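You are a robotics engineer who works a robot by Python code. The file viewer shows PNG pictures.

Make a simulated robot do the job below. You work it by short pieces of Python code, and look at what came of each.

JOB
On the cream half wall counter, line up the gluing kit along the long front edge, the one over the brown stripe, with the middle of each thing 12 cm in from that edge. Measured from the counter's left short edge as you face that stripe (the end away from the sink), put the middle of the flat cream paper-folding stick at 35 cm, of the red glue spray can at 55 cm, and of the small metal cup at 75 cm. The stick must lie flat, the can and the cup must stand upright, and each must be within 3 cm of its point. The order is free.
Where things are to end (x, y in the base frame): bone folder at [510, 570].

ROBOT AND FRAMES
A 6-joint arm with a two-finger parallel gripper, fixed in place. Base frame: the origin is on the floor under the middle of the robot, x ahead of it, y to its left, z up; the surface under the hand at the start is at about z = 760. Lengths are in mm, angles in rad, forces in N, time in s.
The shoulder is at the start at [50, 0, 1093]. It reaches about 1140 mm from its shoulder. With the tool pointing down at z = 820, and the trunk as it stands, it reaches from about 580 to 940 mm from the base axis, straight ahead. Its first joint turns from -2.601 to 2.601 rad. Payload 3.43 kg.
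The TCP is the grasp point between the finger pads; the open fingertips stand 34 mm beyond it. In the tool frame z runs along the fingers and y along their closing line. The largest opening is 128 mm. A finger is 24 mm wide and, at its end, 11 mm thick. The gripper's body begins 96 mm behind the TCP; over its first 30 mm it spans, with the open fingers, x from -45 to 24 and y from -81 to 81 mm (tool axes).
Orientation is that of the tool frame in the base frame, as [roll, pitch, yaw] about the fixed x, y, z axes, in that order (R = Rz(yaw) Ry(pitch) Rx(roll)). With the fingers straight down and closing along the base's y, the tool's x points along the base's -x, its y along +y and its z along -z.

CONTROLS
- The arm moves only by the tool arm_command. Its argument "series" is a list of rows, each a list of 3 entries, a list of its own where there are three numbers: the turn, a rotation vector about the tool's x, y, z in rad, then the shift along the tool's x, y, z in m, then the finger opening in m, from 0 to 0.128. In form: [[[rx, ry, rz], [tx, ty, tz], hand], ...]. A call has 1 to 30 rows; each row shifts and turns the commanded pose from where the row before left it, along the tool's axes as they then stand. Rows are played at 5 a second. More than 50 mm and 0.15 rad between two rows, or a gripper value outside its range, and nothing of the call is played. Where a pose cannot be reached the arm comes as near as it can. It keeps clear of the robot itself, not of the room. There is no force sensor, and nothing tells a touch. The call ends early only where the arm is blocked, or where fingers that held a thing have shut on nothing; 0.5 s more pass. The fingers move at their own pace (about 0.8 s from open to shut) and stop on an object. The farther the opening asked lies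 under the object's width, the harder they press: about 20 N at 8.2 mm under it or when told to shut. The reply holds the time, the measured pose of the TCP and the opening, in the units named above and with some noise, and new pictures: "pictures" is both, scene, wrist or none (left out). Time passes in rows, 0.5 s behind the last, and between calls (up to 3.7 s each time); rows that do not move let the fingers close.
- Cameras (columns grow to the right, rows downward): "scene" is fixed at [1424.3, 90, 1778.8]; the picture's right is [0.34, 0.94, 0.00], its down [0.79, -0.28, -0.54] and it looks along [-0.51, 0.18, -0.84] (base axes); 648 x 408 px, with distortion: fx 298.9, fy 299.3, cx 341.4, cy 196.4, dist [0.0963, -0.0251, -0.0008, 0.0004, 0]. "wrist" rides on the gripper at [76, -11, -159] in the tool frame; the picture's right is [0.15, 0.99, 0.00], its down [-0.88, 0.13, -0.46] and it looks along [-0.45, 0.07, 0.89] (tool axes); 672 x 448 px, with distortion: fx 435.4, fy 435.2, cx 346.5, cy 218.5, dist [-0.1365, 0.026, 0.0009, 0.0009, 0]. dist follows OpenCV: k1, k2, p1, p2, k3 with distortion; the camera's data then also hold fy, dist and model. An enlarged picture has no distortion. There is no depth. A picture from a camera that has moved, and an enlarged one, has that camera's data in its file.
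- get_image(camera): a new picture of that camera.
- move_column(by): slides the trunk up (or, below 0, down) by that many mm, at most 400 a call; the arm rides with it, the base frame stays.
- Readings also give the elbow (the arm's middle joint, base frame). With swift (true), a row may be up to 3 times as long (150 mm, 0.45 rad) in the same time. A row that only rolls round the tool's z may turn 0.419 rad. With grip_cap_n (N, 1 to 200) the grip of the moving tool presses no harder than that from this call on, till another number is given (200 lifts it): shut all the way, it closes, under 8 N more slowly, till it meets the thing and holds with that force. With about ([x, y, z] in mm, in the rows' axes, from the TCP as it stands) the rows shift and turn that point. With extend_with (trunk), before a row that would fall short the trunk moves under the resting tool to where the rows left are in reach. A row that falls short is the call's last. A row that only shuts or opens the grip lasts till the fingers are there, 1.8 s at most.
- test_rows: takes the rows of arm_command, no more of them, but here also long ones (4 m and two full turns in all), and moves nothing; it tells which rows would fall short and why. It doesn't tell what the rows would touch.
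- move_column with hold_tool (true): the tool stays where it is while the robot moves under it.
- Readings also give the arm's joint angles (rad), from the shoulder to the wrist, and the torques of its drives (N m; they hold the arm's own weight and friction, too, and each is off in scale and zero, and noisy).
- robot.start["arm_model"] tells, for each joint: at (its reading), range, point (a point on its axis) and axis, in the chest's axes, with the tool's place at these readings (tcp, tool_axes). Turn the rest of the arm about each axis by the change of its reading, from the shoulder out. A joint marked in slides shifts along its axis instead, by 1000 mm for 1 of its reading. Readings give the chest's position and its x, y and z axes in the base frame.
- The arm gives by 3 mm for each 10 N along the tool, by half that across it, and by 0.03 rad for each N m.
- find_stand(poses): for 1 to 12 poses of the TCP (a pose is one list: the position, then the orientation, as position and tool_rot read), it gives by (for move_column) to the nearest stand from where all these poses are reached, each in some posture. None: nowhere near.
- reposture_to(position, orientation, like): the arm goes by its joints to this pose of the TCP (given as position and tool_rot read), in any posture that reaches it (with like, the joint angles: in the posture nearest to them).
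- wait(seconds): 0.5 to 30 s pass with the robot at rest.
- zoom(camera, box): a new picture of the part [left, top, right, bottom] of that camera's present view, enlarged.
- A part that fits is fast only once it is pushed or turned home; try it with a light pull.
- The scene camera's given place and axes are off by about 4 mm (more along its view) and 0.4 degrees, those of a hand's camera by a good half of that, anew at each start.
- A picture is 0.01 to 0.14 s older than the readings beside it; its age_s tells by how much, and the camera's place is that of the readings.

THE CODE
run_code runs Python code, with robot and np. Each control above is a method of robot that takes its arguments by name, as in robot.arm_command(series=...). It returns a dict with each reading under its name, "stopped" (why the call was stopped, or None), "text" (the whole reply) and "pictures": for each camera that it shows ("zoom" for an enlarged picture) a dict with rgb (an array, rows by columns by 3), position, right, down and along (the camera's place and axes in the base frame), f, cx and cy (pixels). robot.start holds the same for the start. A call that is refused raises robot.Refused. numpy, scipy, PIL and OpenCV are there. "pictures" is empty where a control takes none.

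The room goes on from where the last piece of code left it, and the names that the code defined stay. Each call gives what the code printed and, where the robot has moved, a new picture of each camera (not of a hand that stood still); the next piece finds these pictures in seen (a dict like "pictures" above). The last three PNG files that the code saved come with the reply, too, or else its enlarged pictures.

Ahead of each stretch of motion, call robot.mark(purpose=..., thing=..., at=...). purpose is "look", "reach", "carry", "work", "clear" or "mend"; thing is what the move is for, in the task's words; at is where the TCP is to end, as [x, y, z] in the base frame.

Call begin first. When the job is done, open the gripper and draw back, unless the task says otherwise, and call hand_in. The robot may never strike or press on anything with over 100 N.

Request:
begin()

```text
The code runs in /workdir/runs/start0.
t: 0.0
position: [487.8, 660.5, 1098.6]
tool_rot: [3.141, 0.001, -3.139]
grip_width: 127.9
joint angles: [-0.984, 1.878, 0.0, 0.312, 0.0, -1.878, 0.984]
joint torques: [0.04, 25.26, 0.19, 7.82, 0.0, -0.04, 0.22]
elbow: [434.0, 580.4, 1316.3]
trunk travel left (down, up): [-568.0, 142.0]
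chest position: [0.1, 1.0, 1093.6]
chest axes: [[1.0, 0.0004, 0.0001], [-0.0004, 1.0, -0.0001], [-0.0001, 0.0001, 1.0]]
at 0 s; pictures: scene, wrist
```

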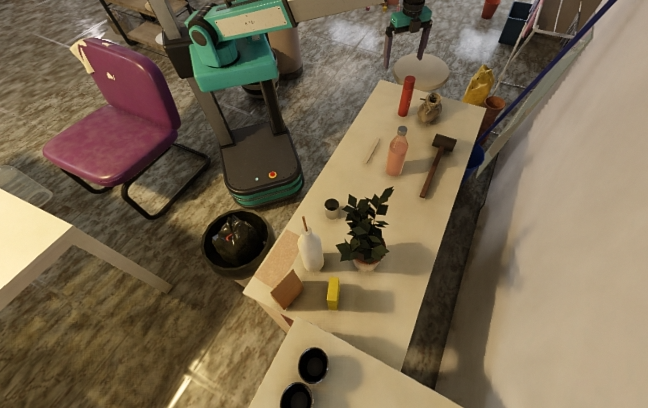

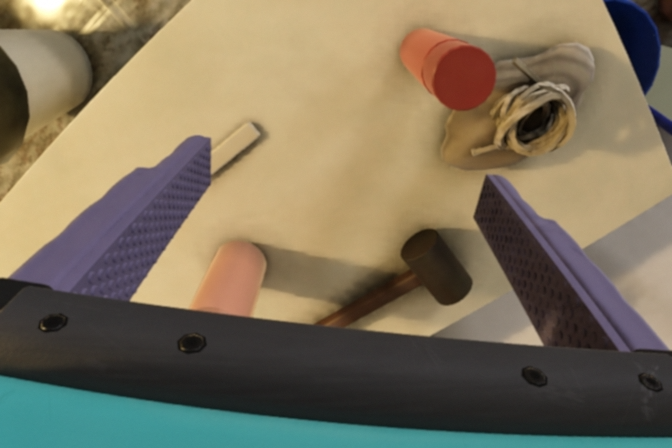

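```python
import json
s=robot.start
for k,v in s.items():
    if k!='pictures': print(k, v)
for c,p in s['pictures'].items():
    print(c,{k:(v if k!='rgb' else v.shape) for k,v in p.items()})
from PIL import Image
Image.fromarray(s['pictures']['scene']['rgb']).resize((1944,1224),Image.LANCZOS).save('scene0.png')
z=robot.zoom(camera='scene',box=[340,50,500,210])
print(z['text'])
for c,p in z['pictures'].items():
    print(c,{k:(v if k!='rgb' else v.shape) for k,v in p.items()})
Image.fromarray(z['pictures']['zoom']['rgb']).save('z1.png')
z2=robot.zoom(camera='scene',box=[230,170,410,350])
Image.fromarray(z2['pictures']['zoom']['rgb']).save('z2.png')
```

```text
stopped None
text t: 0.0
position: [487.8, 660.5, 1098.6]
tool_rot: [3.141, 0.001, -3.139]
grip_width: 127.9
joint angles: [-0.984, 1.878, 0.0, 0.312, 0.0, -1.878, 0.984]
joint torques: [0.04, 25.26, 0.19, 7.82, 0.0, -0.04, 0.22]
elbow: [434.0, 580.4, 1316.3]
trunk travel left (down, up): [-568.0, 142.0]
chest position: [0.1, 1.0, 1093.6]
chest axes: [[1.0, 0.0004, 0.0001], [-0.0004, 1.0, -0.0001], [-0.0001, 0.0001, 1.0]]
t 0.0
position [487.8, 660.5, 1098.6]
tool_rot [3.141, 0.001, -3.139]
grip_width 127.9
joint angles [-0.984, 1.878, 0.0, 0.312, 0.0, -1.878, 0.984]
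joint torques [0.04, 25.26, 0.19, 7.82, 0.0, -0.04, 0.22]
elbow [434.0, 580.4, 1316.3]
trunk travel left (down, up) [-568.0, 142.0]
chest position [0.1, 1.0, 1093.6]
chest axes [[1.0, 0.0004, 0.0001], [-0.0004, 1.0, -0.0001], [-0.0001, 0.0001, 1.0]]
arm_model {'at': [-0.98454, 1.8785, 0.0, 0.31224, 0.0, -1.8785, 0.98402], 'range': [[-2.56563, 2.56563], [0.66323, 2.40855], [0.0, 0.0], [0.0, 0.38397], [-2.86234, 2.86234], [-2.00713, 2.00713], [-3.00197, 3.00197]], 'point': [[50.1, -0.1, -129.9], [50.1, -0.1, 0.1], [261.1, 317.5, 121.3], [436.2, 581.1, 221.9], [436.2, 581.1, 221.9], [489.0, 660.5, 252.2], [489.0, 660.5, 187.2]], 'axis': [[-0.0001, 0.0001, -1.0], [0.833, -0.5533, -0.0001], [0.0, 0.0, 0.0], [0.5274, 0.7938, 0.3029], [0.5274, 0.7938, 0.3029], [0.833, -0.5533, -0.0001], [0.0, 0.0001, -1.0]], 'slides': [False, False, False, True, False, False, False], 'tcp': [489.0, 660.5, 6.2], 'tool_axes': [[-1.0, -0.0004, 0.0], [-0.0004, 1.0, 0.0001], [0.0, 0.0001, -1.0]]}
scene {'position': array([1424.3,   90. , 1778.8]), 'right': array([0.337 , 0.9415, 0.    ]), 'down': array([ 0.7912, -0.2832, -0.542 ]), 'along': array([-0.5103,  0.1827, -0.8404]), 'f': 298.9, 'cx': 341.4, 'cy': 196.4, 'fy': 299.3, 'dist': array([ 0.0963, -0.0251, -0.0008,  0.0004,  0.    ]), 'model': 'radial', 'age_s': 0.045, 'rgb': (408, 648, 3)}
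wrist {'position': array([ 411.5,  649. , 1257.7]), 'right': array([-1.479e-01,  9.890e-01,  5.000e-04]), 'down': array([0.8802, 0.1313, 0.456 ]), 'along': array([ 0.4508,  0.0679, -0.89  ]), 'f': 435.4, 'cx': 346.5, 'cy': 218.5, 'fy': 435.2, 'dist': array([-0.1365,  0.026 ,  0.0009,  0.0009,  0.    ]), 'model': 'radial', 'age_s': 0.034, 'rgb': (448, 672, 3)}
2.62 times; it has an f, cx and cy of its own
zoom {'position': array([1424.3,   90. , 1778.8]), 'right': array([0.337 , 0.9415, 0.    ]), 'down': array([ 0.7912, -0.2832, -0.542 ]), 'along': array([-0.5103,  0.1827, -0.8404]), 'f': 783.5, 'cx': 122.8, 'cy': 374.9, 'age_s': 0.045, 'rgb': (411, 648, 3)}
at 0 s; pictures: scene0.png, z1.png, z2.png
```

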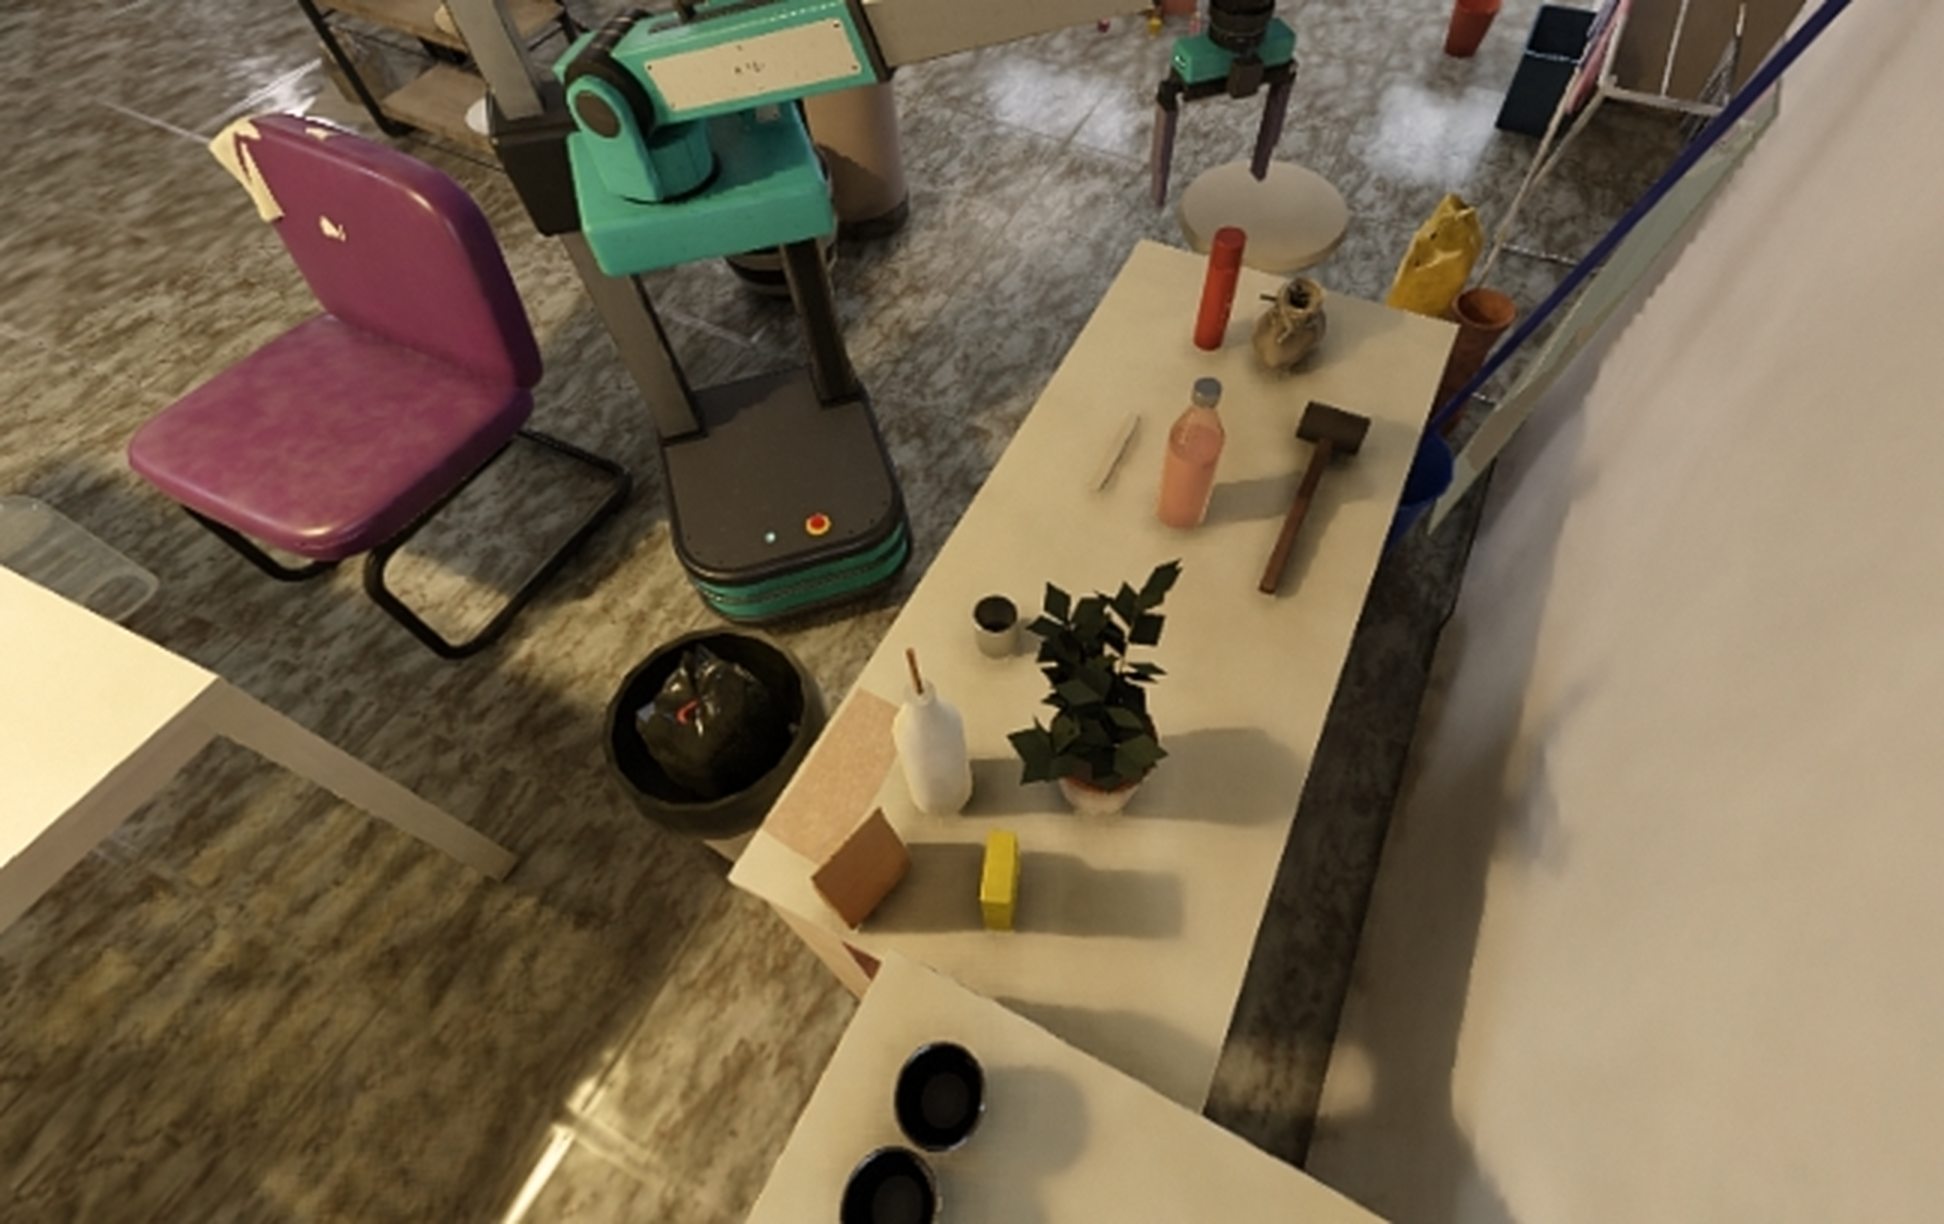

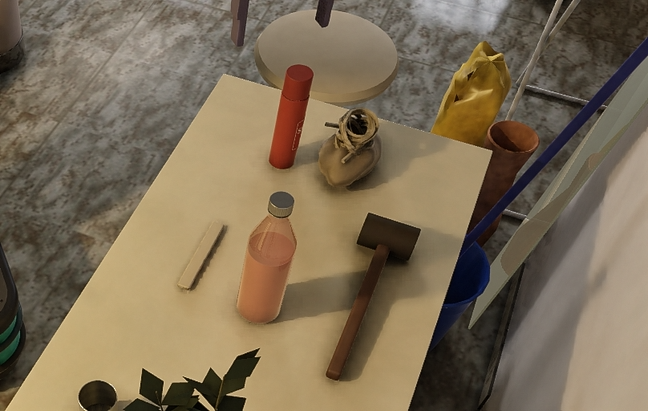

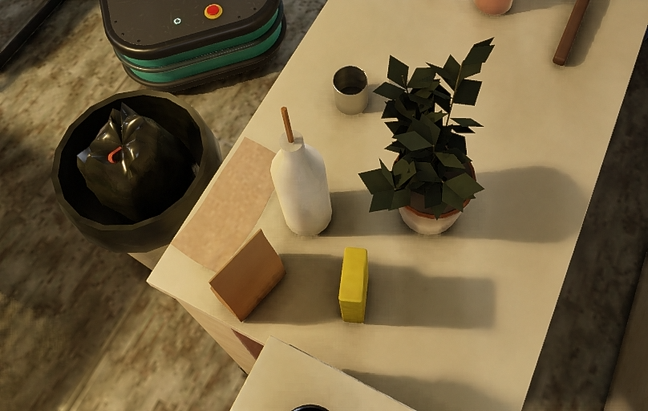

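```python
import cv2
from scipy.spatial.transform import Rotation as Rot
def ray(p,u,v):
    if 'dist' in p and p.get('dist') is not None:
        K=np.array([[p['f'],0,p['cx']],[0,p.get('fy',p['f']),p['cy']],[0,0,1]])
        x,y=cv2.undistortPointsIter(np.array([[[u,v]]],float),K,np.array(p['dist']),None,None,(3,100,1e-9))[0,0]
    else:
        x=(u-p['cx'])/p['f'];y=(v-p['cy'])/p.get('fy',p['f'])
    d=np.array(p['right'])*x+np.array(p['down'])*y+np.array(p['along'])
    return np.array(p['position'],float),d/np.linalg.norm(d)
def onz(p,u,v,z):
    o,d=ray(p,u,v); return o+d*(z-o[2])/d[2]
def proj(p,P):
    P=np.atleast_2d(np.array(P,float))-np.array(p['position'])
    c=np.stack([P@np.array(p['right']),P@np.array(p['down']),P@np.array(p['along'])],1)
    K=np.array([[p['f'],0,p['cx']],[0,p.get('fy',p['f']),p['cy']],[0,0,1]])
    d=np.array(p['dist']) if p.get('dist') is not None else np.zeros(5)
    return cv2.projectPoints(c,np.zeros(3),np.zeros(3),K,d)[0][:,0]
def tri(*rs):
    A=np.zeros((3,3));b=np.zeros(3)
    for o,d in rs:
        M=np.eye(3)-np.outer(d,d);A+=M;b+=M@o
    P=np.linalg.solve(A,b)
    return P,[np.linalg.norm(np.cross(P-o,d)) for o,d in rs]
np.set_printoptions(precision=3,suppress=True)
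S0=s['pictures']['scene'];W0=s['pictures']['wrist']
def zm(cam,box,name,scale=2):
    r=robot.zoom(camera=cam,box=box);p=r['pictures']['zoom']
    h,w=p['rgb'].shape[:2]
    Image.fromarray(p['rgb']).resize((w*scale,h*scale),Image.BICUBIC).save(name)
    print(name,r['text'],p['f'],p['cx'],p['cy'],p['rgb'].shape)
    return p
Z1=z['pictures']['zoom'];Z2=z2['pictures']['zoom']
for n,(p,u,v) in dict(FL=(Z1,224,73),BL=(Z1,491,151),FR=(Z2,147,281),stickA=(Z1,217,223),stickB=(Z1,184,287),can=(Z1,281,160),cup=(Z2,351,100),bottle=(Z1,258,305)).items():
    print(n,onz(p,u,v,760))
ZS=zm('scene',[345,125,400,175],'a.png')
ZC=zm('scene',[370,65,450,125],'b.png')
ZU=zm('scene',[305,180,360,235],'c.png')
```

```text
FL [179.523 756.931 760.   ]
BL [ 565.24  1139.367  760.   ]
FR [1052.212 -123.603  760.   ]
stickA [560.879 576.042 760.   ]
stickB [675.823 466.386 760.   ]
can [453.326 753.47  760.   ]
cup [866.626 251.238 760.   ]
bottle [751.912 566.48  760.   ]
a.png 8.28 times; it has an f, cx and cy of its own 2476.2 67.7 586.9 (411, 648, 3)
b.png 6.99 times; it has an f, cx and cy of its own 2090.0 -147.3 900.4 (411, 648, 3)
c.png 7.48 times; it has an f, cx and cy of its own 2237.0 390.6 122.5 (411, 648, 3)
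at 0 s; pictures: a.png, b.png, c.png
```

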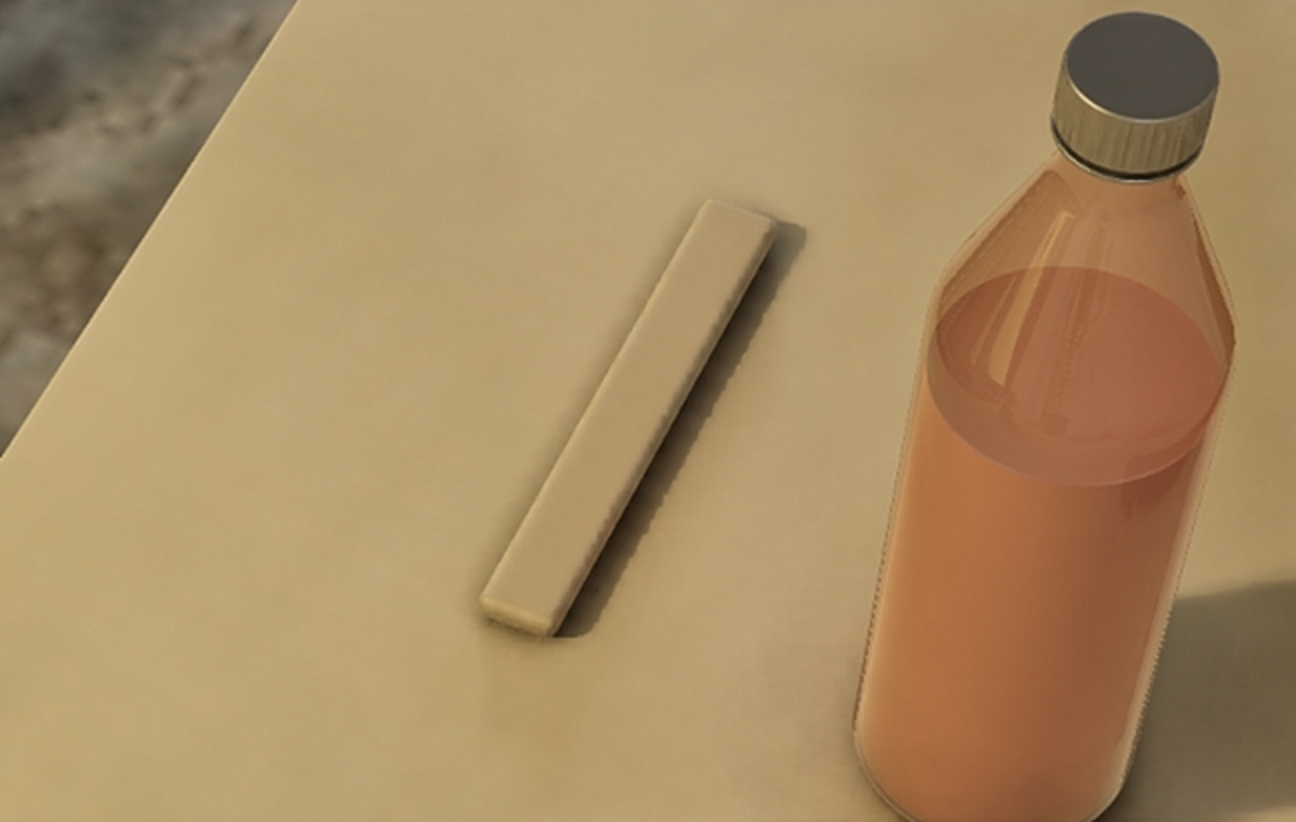

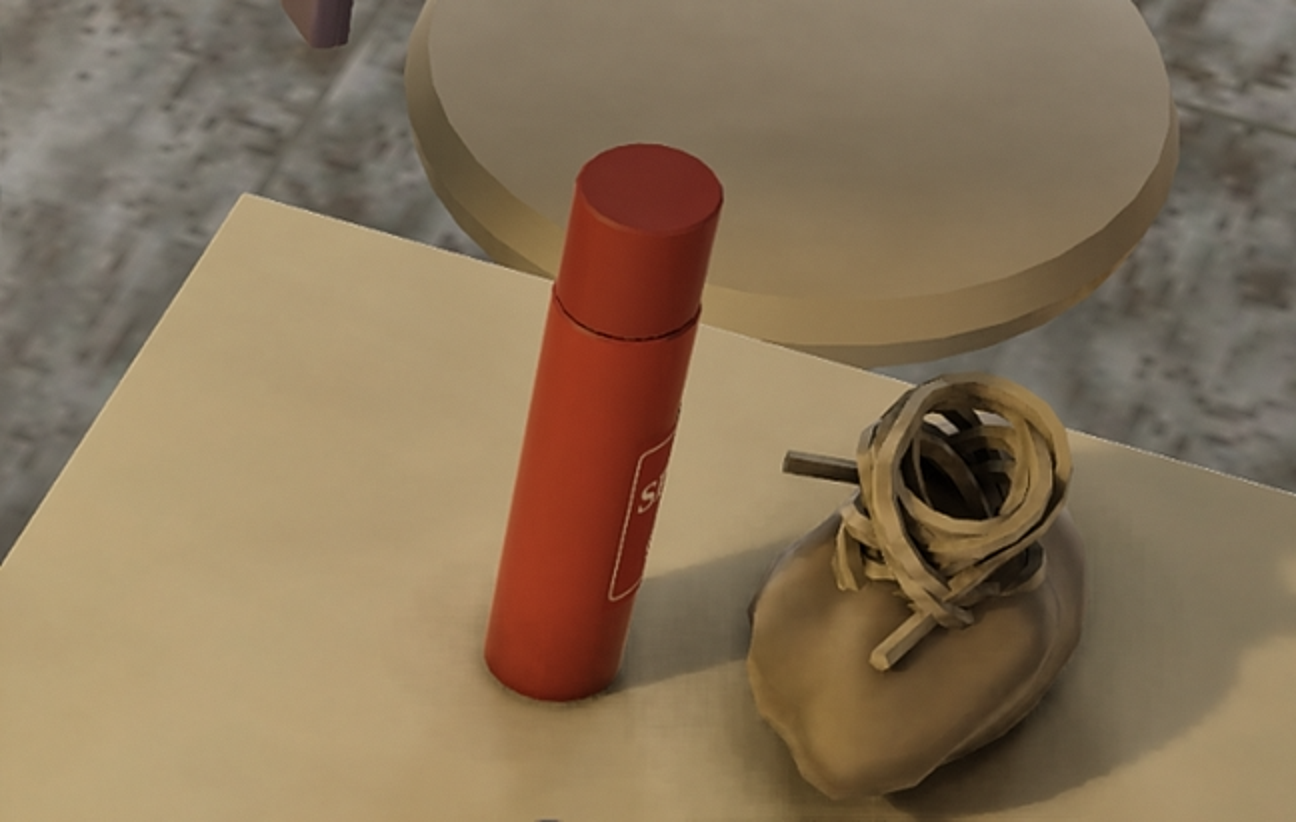

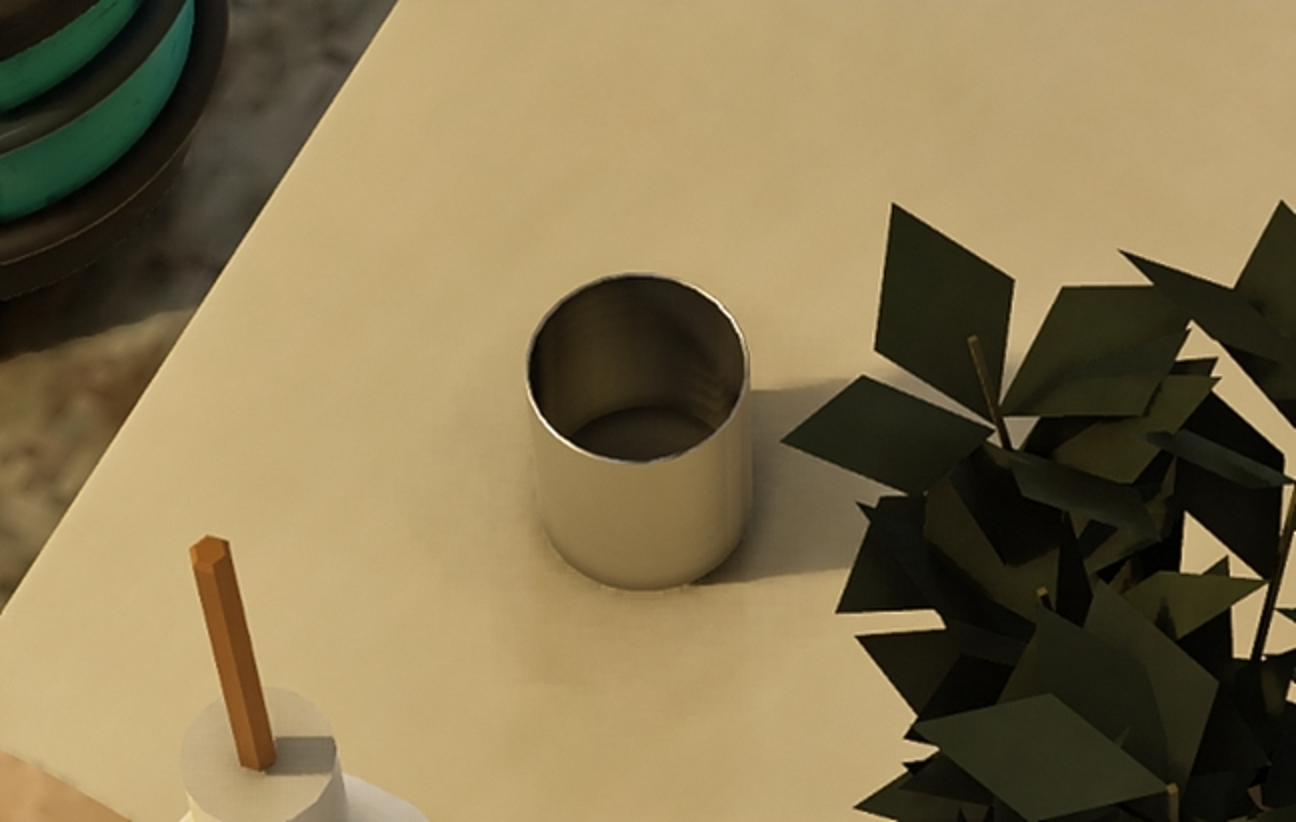

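```python
WS=zm('wrist',[170,90,320,190],'a.png')
WC=zm('wrist',[380,10,540,130],'b.png')
WA=zm('wrist',[0,0,672,448],'c.png')
```

```text
a.png 4.27 times; it has an f, cx and cy of its own 1858.4 783.7 569.8 (448, 672, 3)
b.png 3.37 times; it has an f, cx and cy of its own 1467.1 -67.3 748.1 (448, 672, 3)
c.png 0.87 times; it has an f, cx and cy of its own 380.2 348.0 218.9 (448, 672, 3)
at 0 s; pictures: a.png, b.png, c.png
```

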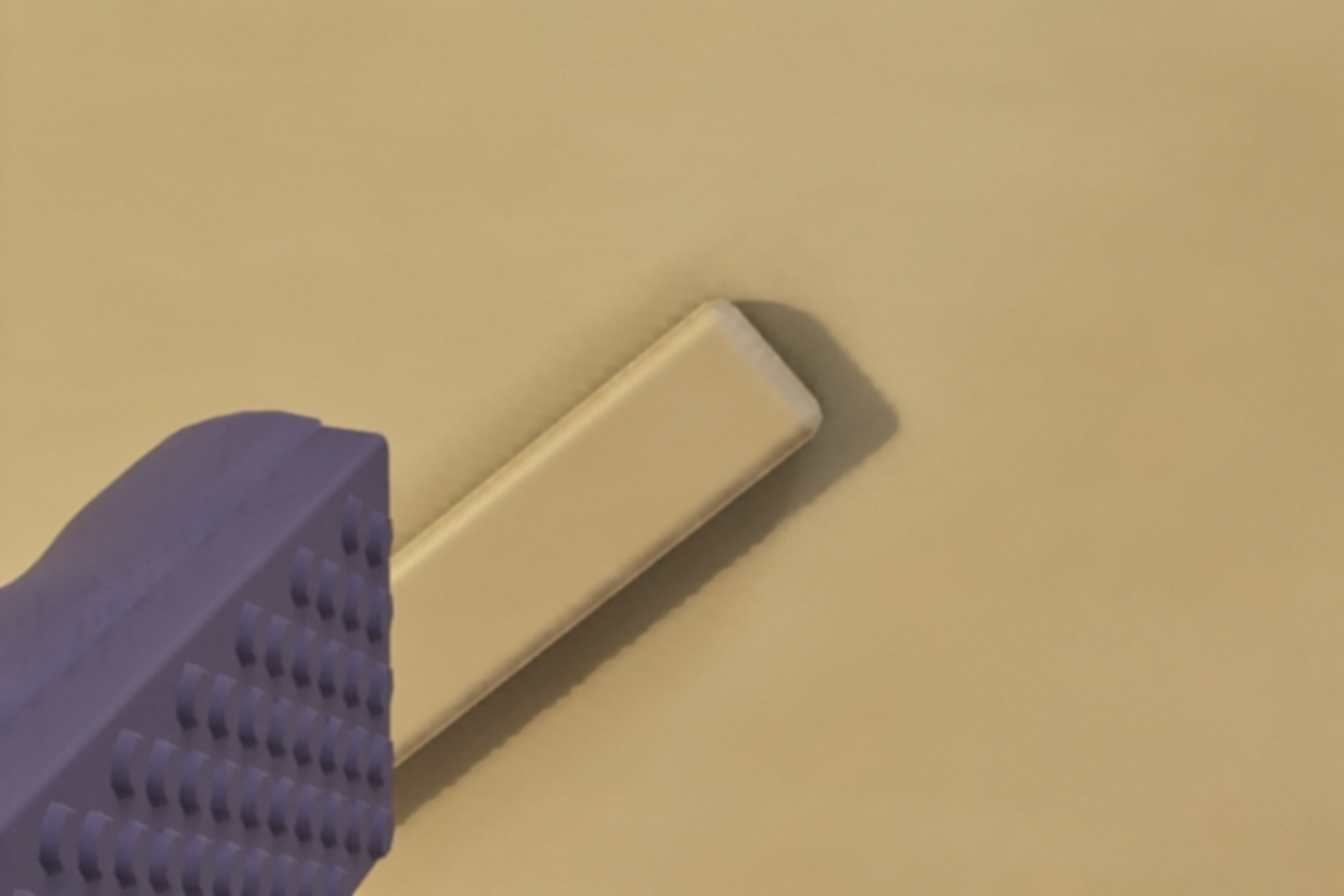

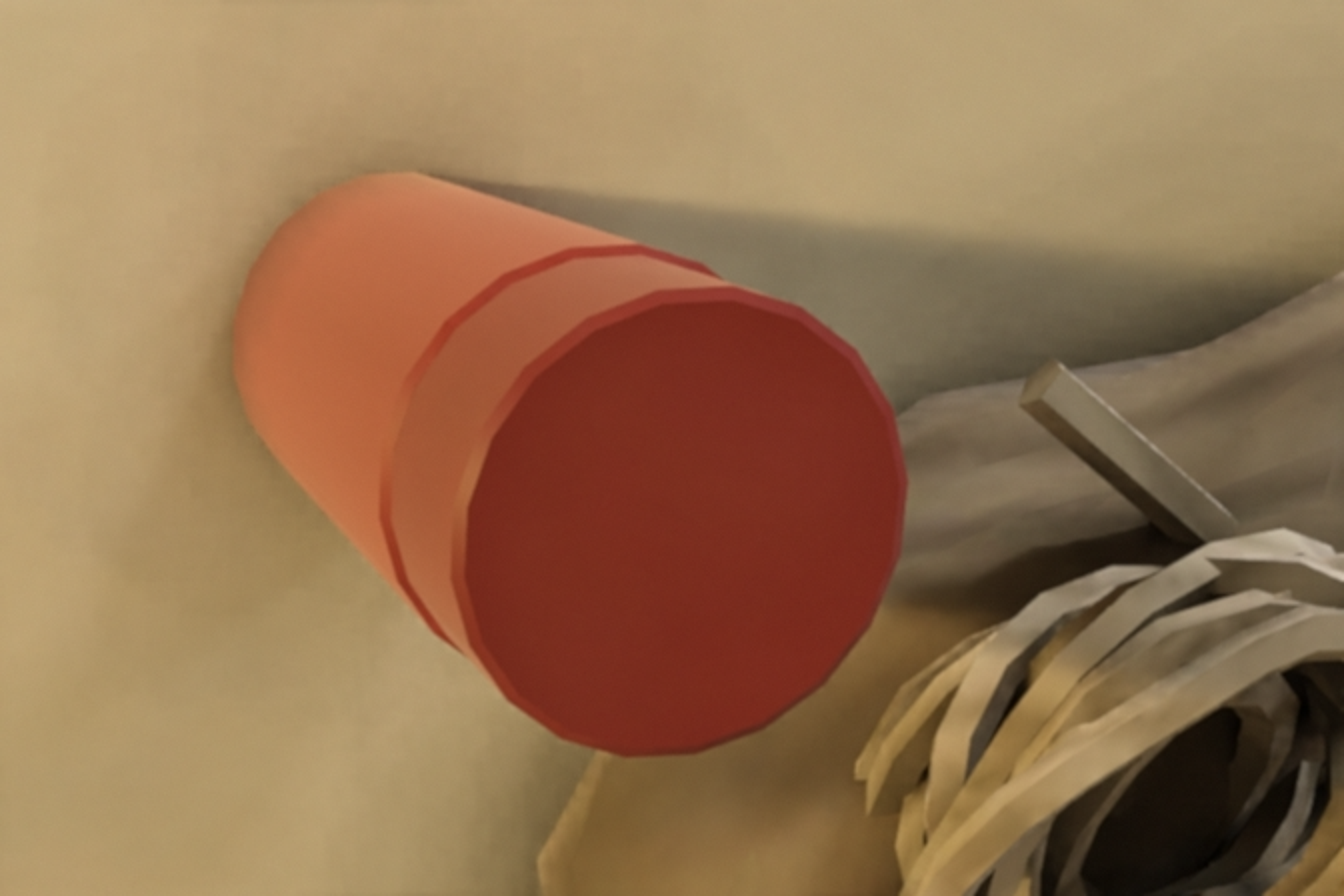

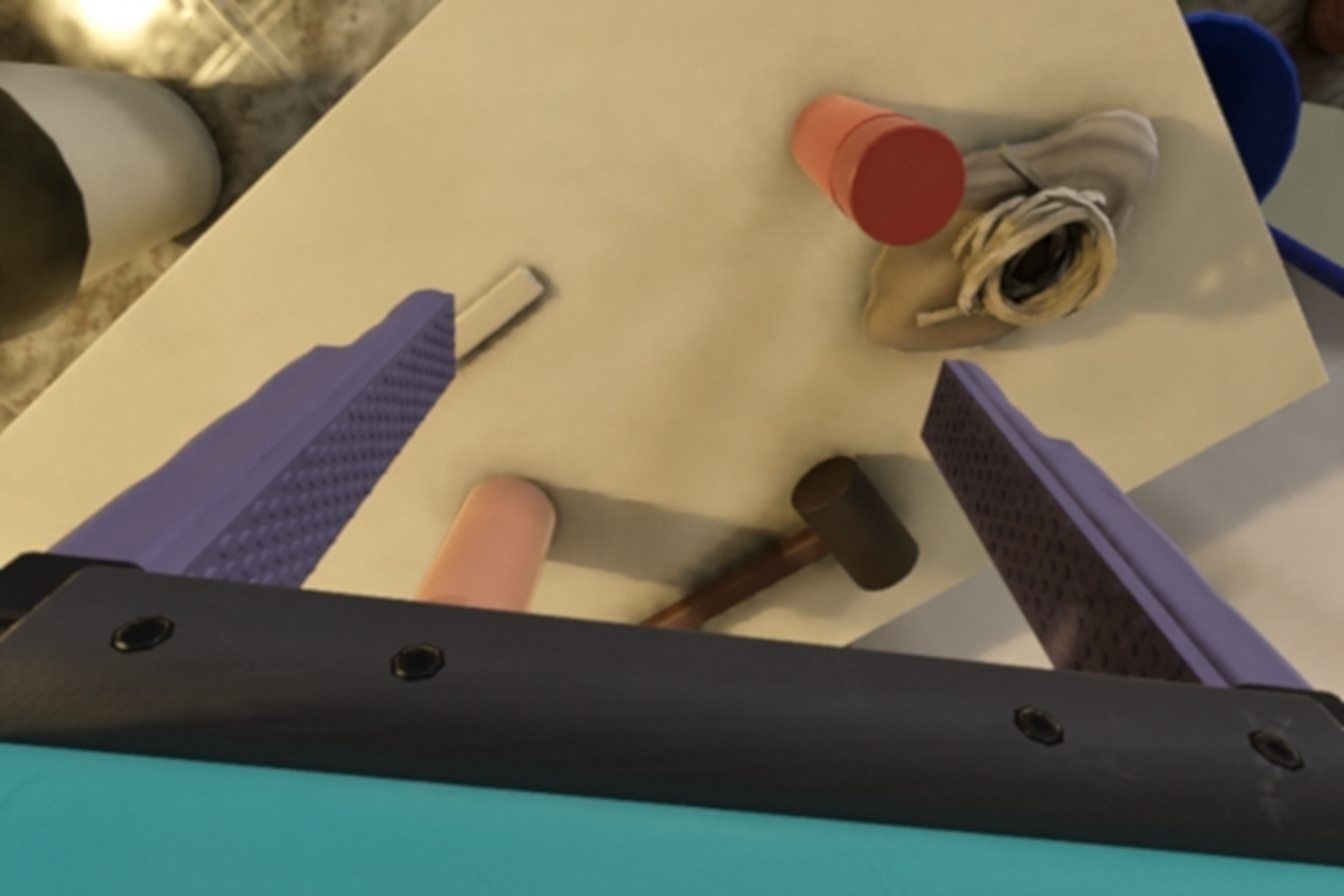

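```python
def r2(p,u,v,sc=2): return ray(p,(u+.5)/sc-.5,(v+.5)/sc-.5)
def oz2(p,u,v,z,sc=2): return onz(p,(u+.5)/sc-.5,(v+.5)/sc-.5,z)
print('stick c1',tri(r2(ZS,709,200),r2(WS,719,303)))
print('stick c2',tri(r2(ZS,774,219),r2(WS,820,415)))
print('can top',tri(r2(ZC,650,187),r2(WC,683,524)))
print('BL',tri(ray(Z1,491,151),r2(WA,1329,380)))
print('lace',tri(r2(ZC,787,461),r2(WC,1041,385)))
for z_ in (750,760,770):
    print(z_)
    a=oz2(WA,441,0,z_);b=oz2(WA,0,436,z_);c=oz2(WA,1176,0,z_);d=oz2(WA,1329,380,z_)
    print(' wrist front',a,b,' left',c,d)
    e=(b-a)/np.linalg.norm(b-a);f=(d-c)/np.linalg.norm(d-c)
    t=np.linalg.lstsq(np.stack([e,-f],1),c-a,rcond=None)[0]; FL=a+e*t[0]
    print(' FL',FL,e,f, 'stick target',FL+350*e+120*f)
    FLs=oz2(ZC,245,193,z_);FRs=onz(Z2,147,281,z_);BLs=onz(Z1,491,151,z_)
    e=(FRs-FLs)/np.linalg.norm(FRs-FLs);f=(BLs-FLs)/np.linalg.norm(BLs-FLs)
    print(' scene FL',FLs,FRs,BLs,e,f,'targets',[FLs+k*e+120*f for k in (350,550,750)])
```

```text
stick c1 (array([556.455, 562.624, 767.451]), [np.float64(7.181451919413886), np.float64(7.1814519194139645)])
stick c2 (array([569.59 , 576.668, 767.545]), [np.float64(7.043310055914599), np.float64(7.043310055914538)])
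can top (array([449.679, 746.05 , 947.389]), [np.float64(7.905997212188622), np.float64(7.90599721218857)])
BL (array([ 557.006, 1144.606,  746.279]), [np.float64(6.205684326056706), np.float64(6.205684326056262)])
lace (array([438.967, 833.064, 807.942]), [np.float64(8.575875697061072), np.float64(8.575875697061237)])
750
 wrist front [408.48  499.248 750.   ] [743.734 171.728 750.   ]  left [345.504 920.297 750.   ] [ 554.435 1132.503  750.   ]
 FL [165.074 737.04  750.   ] [ 0.715 -0.699  0.   ] [0.702 0.713 0.   ] stick target [499.622 577.967 750.   ]
 scene FL [168.528 762.598 750.   ] [1048.56  -125.699  750.   ] [ 556.808 1149.667  750.   ] [ 0.704 -0.71   0.   ] [0.708 0.706 0.   ] targets [array([499.841, 598.677, 750.   ]), array([640.6  , 456.596, 750.   ]), array([781.359, 314.515, 750.   ])]
760
 wrist front [408.54  502.198 760.   ] [737.19  181.129 760.   ]  left [346.804 914.954 760.   ] [ 551.62 1122.98  760.  ]
 FL [169.928 735.306 760.   ] [ 0.715 -0.699  0.   ] [0.702 0.713 0.   ] stick target [504.476 576.233 760.   ]
 scene FL [180.734 756.061 760.   ] [1052.212 -123.603  760.   ] [ 565.24  1139.367  760.   ] [ 0.704 -0.71   0.   ] [ 0.708  0.706 -0.   ] targets [array([512.047, 592.139, 760.   ]), array([652.806, 450.058, 760.   ]), array([793.565, 307.978, 760.   ])]
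770
 wrist front [408.599 505.147 770.   ] [730.646 190.529 770.   ]  left [348.104 909.61  770.   ] [ 548.805 1113.457  770.   ]
 FL [174.781 733.572 770.   ] [ 0.715 -0.699  0.   ] [0.702 0.713 0.   ] stick target [509.33  574.499 770.   ]
 scene FL [192.94  749.523 770.   ] [1055.864 -121.506  770.   ] [ 573.672 1129.067  770.   ] [ 0.704 -0.71   0.   ] [0.708 0.706 0.   ] targets [array([524.254, 585.602, 770.   ]), array([665.012, 443.521, 770.   ]), array([805.771, 301.44 , 770.   ])]
at 0 s; pictures: none, as the robot has not moved
```

```python
ZF=zm('scene',[370,0,450,75],'a.png')
WF1=zm('wrist',[130,110,250,210],'b.png')
WF2=zm('wrist',[440,150,560,250],'c.png')
def pose(r): return np.array(r['position'],float),Rot.from_euler('xyz',r['tool_rot']).as_matrix()
P0,R0=pose(s)
for sy in(-1,1):
  for sx in (-1,1):
    for th in (0,11):
      Q=P0+R0@np.array([12*sx,sy*(64+th),34])
      print(sx,sy,th,Q,proj(ZF,Q)*2+.5,proj(WF1 if sy<0 else WF2,Q)*2+.5)
```

```text
a.png 5.78 times; it has an f, cx and cy of its own 1726.3 -61.2 1092.5 (411, 648, 3)
b.png 4.26 times; it has an f, cx and cy of its own 1853.4 1025.5 484.2 (448, 672, 3)
c.png 4.32 times; it has an f, cx and cy of its own 1880.5 -345.3 307.7 (448, 672, 3)
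-1 -1 0 [ 500.     596.552 1064.574] [[368.597 739.615]] [[893.312 665.289]]
-1 -1 11 [ 500.028  585.552 1064.568] [[338.717 746.434]] [[694.818 638.816]]
1 -1 0 [ 476.     596.489 1064.55 ] [[339.585 699.049]] [[895.432 251.664]]
1 -1 11 [ 476.028  585.489 1064.544] [[309.967 705.728]] [[686.045 222.206]]
-1 1 0 [ 499.668  724.551 1064.65 ] [[708.823 661.97 ]] [[378.777 607.126]]
-1 1 11 [ 499.639  735.551 1064.656] [[737.435 655.44 ]] [[563.459 631.756]]
1 1 0 [ 475.668  724.489 1064.626] [[676.905 622.991]] [[498.572 220.427]]
1 1 11 [ 475.64   735.489 1064.632] [[705.279 616.594]] [[692.487 247.708]]
at 0 s; pictures: a.png, b.png, c.png
```

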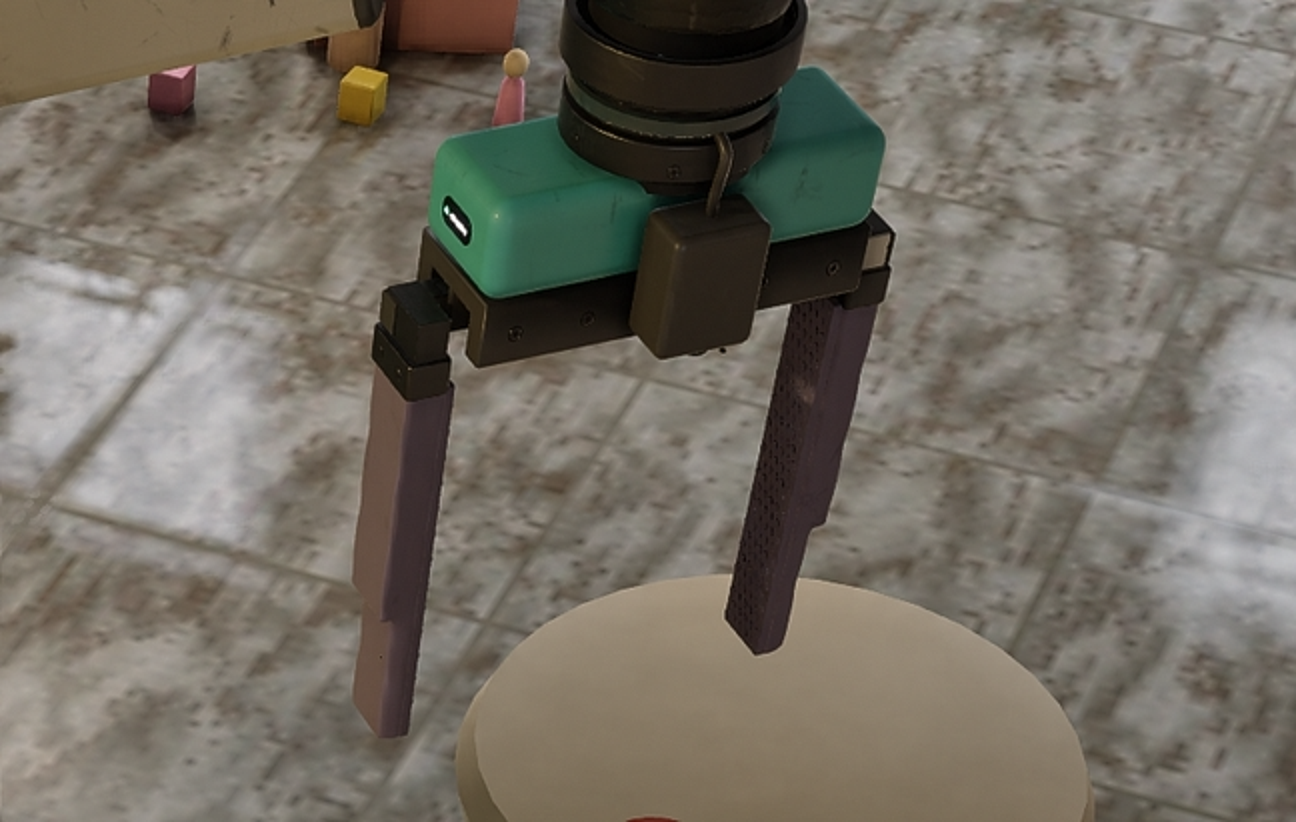

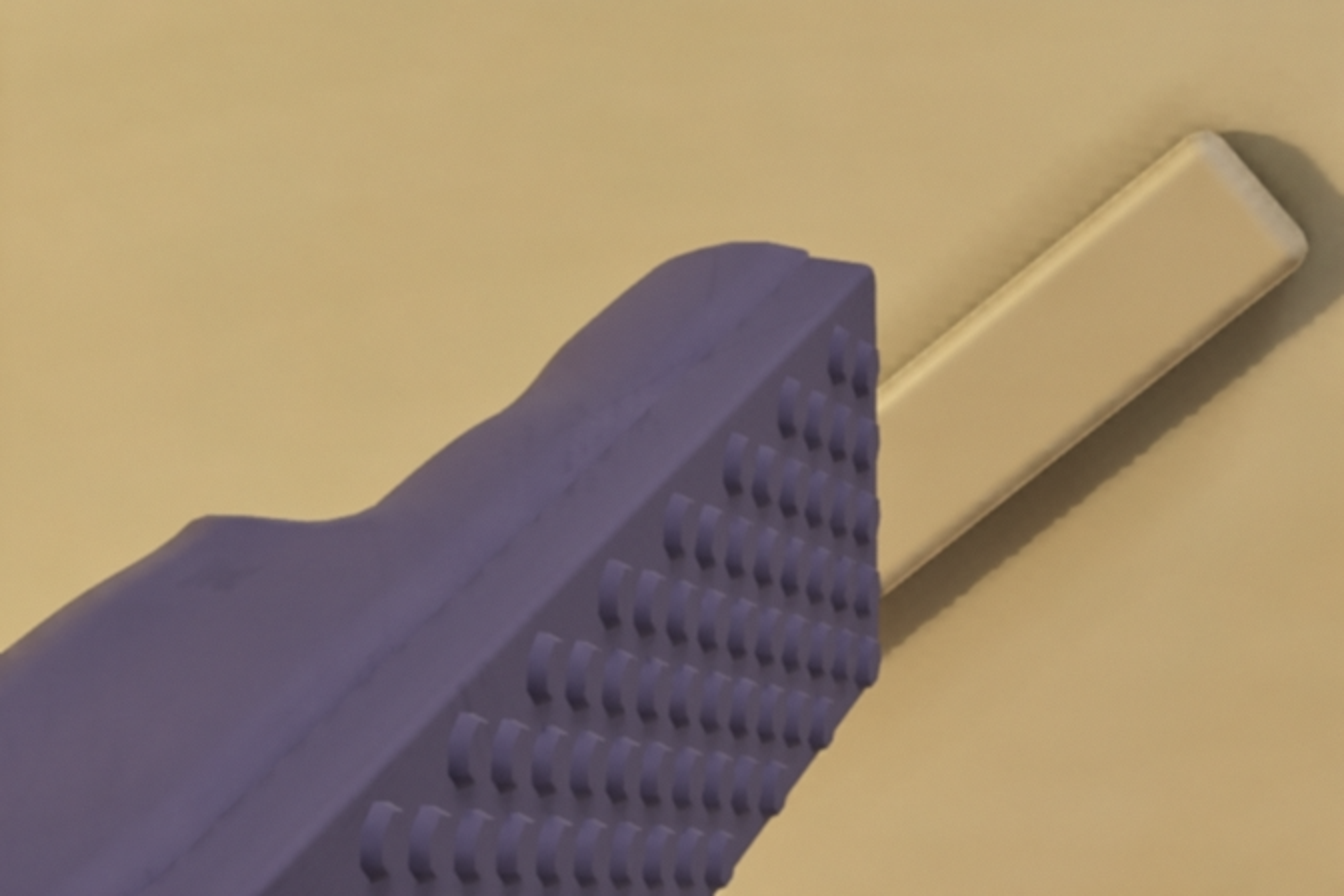

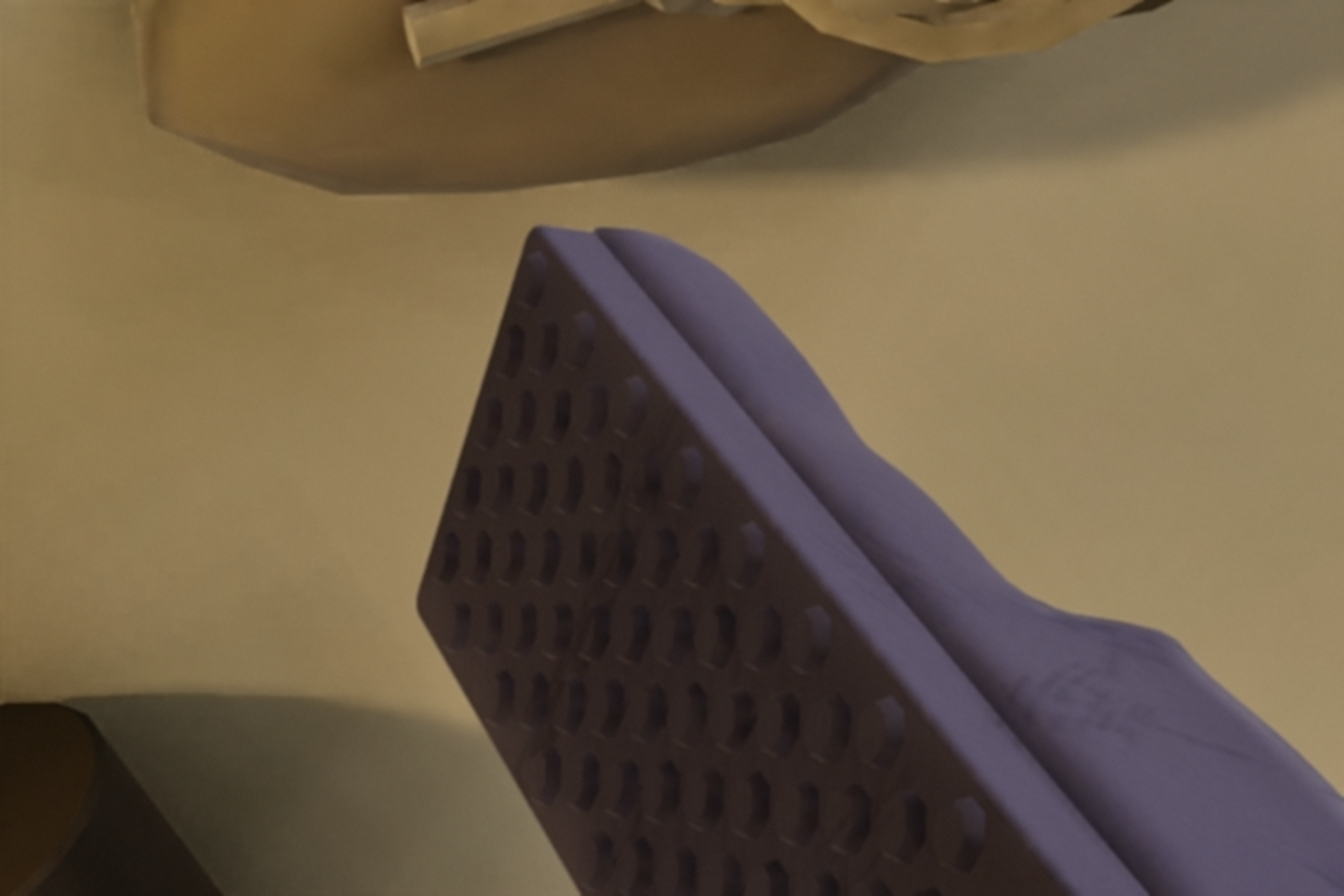

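```python
from scipy.optimize import least_squares
def corr(p,x):
    q=dict(p);A=np.stack([p['right'],p['down'],p['along']],1)
    q['position']=np.array(p['position'])+A@x[:3]
    A2=A@Rot.from_rotvec(x[3:6]).as_matrix()
    q['right'],q['down'],q['along']=A2.T
    return q
def pr2(p,P,sc=2): return (proj(p,P)+.5)*sc-.5
known=[]  # (cam,pic,P,uv,sigma_mm)
def tip(sx,y): return P0+R0@np.array([12*sx,y,34])
for P,uv in [(tip(-1,-64.5),(408,735)),(tip(-1,-75),(380,739)),(tip(1,-75),(353,704)),(tip(-1,64.5),(756,655)),(tip(1,64.5),(725,617)),(tip(-1,75),(782,648))]:
    known.append(('s',ZF,P,uv,1.5))
for pic,P,uv in [(WF1,tip(-1,-64.7),(873,678)),(WF1,tip(1,-64.7),(875,263)),(WF2,tip(-1,64.7),(415,605)),(WF2,tip(1,64.7),(533,223))]:
    known.append(('w',pic,P,uv,1.0))
pts={'c1':[('s',ZS,(709,200)),('w',WS,(719,303))],'c2':[('s',ZS,(774,219)),('w',WS,(820,415))],
 'cantop':[('s',ZC,(650,187)),('w',WC,(683,524))],'BL':[('s',Z1,(982.5,302.5)),('w',WA,(1329,380))],
 'lace':[('s',ZC,(787,461)),('w',WC,(1041,385))],'lace2':[('s',ZC,(879,660)),('w',WF2,(412,38))]}
def bundle():
    names=list(pts)
    X0=[tri(*[r2(p,*uv) for c,p,uv in pts[n]])[0] for n in names]
    def res(x):
        cs={'s':x[:6],'w':x[6:12]};r=[]
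        r+=list(x[:6]/np.array([3,3,6,.006,.006,.006]));r+=list(x[6:12]/np.array([2,2,3,.003,.003,.003]))
        def e(c,p,P,uv,sg):
            q=corr(p,cs[c]);d=np.linalg.norm(P-q['position'])
            return list((pr2(q,P)[0]-uv)/(2*p['f'])*d/sg)
        for c,p,P,uv,sg in known: r+=e(c,p,P,uv,sg)
        for i,n in enumerate(names):
            for c,p,uv in pts[n]: r+=e(c,p,x[12+3*i:15+3*i],uv,1.0)
        return np.array(r)
    o=least_squares(res,np.concatenate([np.zeros(12)]+X0),x_scale=np.array(([1]*3+[.001]*3)*2+[1]*(3*len(names))))
    print('cs',o.x[:3],o.x[3:6]*1000,'cw',o.x[6:9],o.x[9:12]*1000,'cost',o.cost)
    C=np.linalg.inv(o.jac.T@o.jac);sd=np.sqrt(np.diag(C))
    for i,n in enumerate(names): print(n,o.x[12+3*i:15+3*i],sd[12+3*i:15+3*i])
    return o.x[:6],o.x[6:12]
cs,cw=bundle()
for z_ in (755,760):
    a=oz2(corr(WA,cw),441,0,z_);b=oz2(corr(WA,cw),0,436,z_);c=oz2(corr(WA,cw),1176,0,z_);d=oz2(corr(WA,cw),1329,380,z_)
    e=(b-a)/np.linalg.norm(b-a);f=(d-c)/np.linalg.norm(d-c)
    t=np.linalg.lstsq(np.stack([e,-f],1),c-a,rcond=None)[0]; FL=a+e*t[0]
    print(' FL',FL,e,f, 'stick target',FL+350*e+120*f)
    FLs=oz2(corr(ZC,cs),245,193,z_);FRs=onz(corr(Z2,cs),147,281,z_);BLs=onz(corr(Z1,cs),491,151,z_)
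    e=(FRs-FLs)/np.linalg.norm(FRs-FLs);f=(BLs-FLs)/np.linalg.norm(BLs-FLs)
    print(' scene FL',FLs,FRs,BLs,e,f,'targets',[FLs+k*e+120*f for k in (350,550,750)])
```

```text
cs [-1.105 -0.116  2.381] [-0.887 -8.901 -4.81 ] cw [-0.159 -0.4    1.893] [ 0.209 -1.081  1.805] cost 4.202521201374406
c1 [553.593 555.551 764.046] [1.216 1.143 2.128]
c2 [566.704 569.662 764.528] [1.223 1.143 2.114]
cantop [447.125 737.653 947.868] [0.969 1.003 1.534]
BL [ 554.058 1125.597  754.585] [1.497 2.684 2.883]
lace [436.87  822.807 810.517] [1.184 1.382 2.221]
lace2 [538.132 804.652 812.573] [1.128 1.306 2.024]
 FL [169.006 736.199 755.   ] [ 0.714 -0.7    0.   ] [0.703 0.711 0.   ] stick target [503.23  576.415 755.   ]
 scene FL [171.353 739.992 755.   ] [1050.028 -133.41   755.   ] [ 554.626 1124.789  755.   ] [ 0.709 -0.705  0.   ] [ 0.706  0.709 -0.   ] targets [array([504.269, 578.272, 755.   ]), array([646.115, 437.277, 755.   ]), array([787.961, 296.281, 755.   ])]
 FL [171.432 735.327 760.   ] [ 0.714 -0.7    0.   ] [0.703 0.711 0.   ] stick target [505.657 575.543 760.   ]
 scene FL [177.476 736.809 760.   ] [1051.851 -132.319  760.   ] [ 558.873 1119.723  760.   ] [ 0.709 -0.705  0.   ] [ 0.706  0.709 -0.   ] targets [array([510.391, 575.088, 760.   ]), array([652.238, 434.093, 760.   ]), array([794.084, 293.098, 760.   ])]
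at 0 s; pictures: none, as the robot has not moved
```

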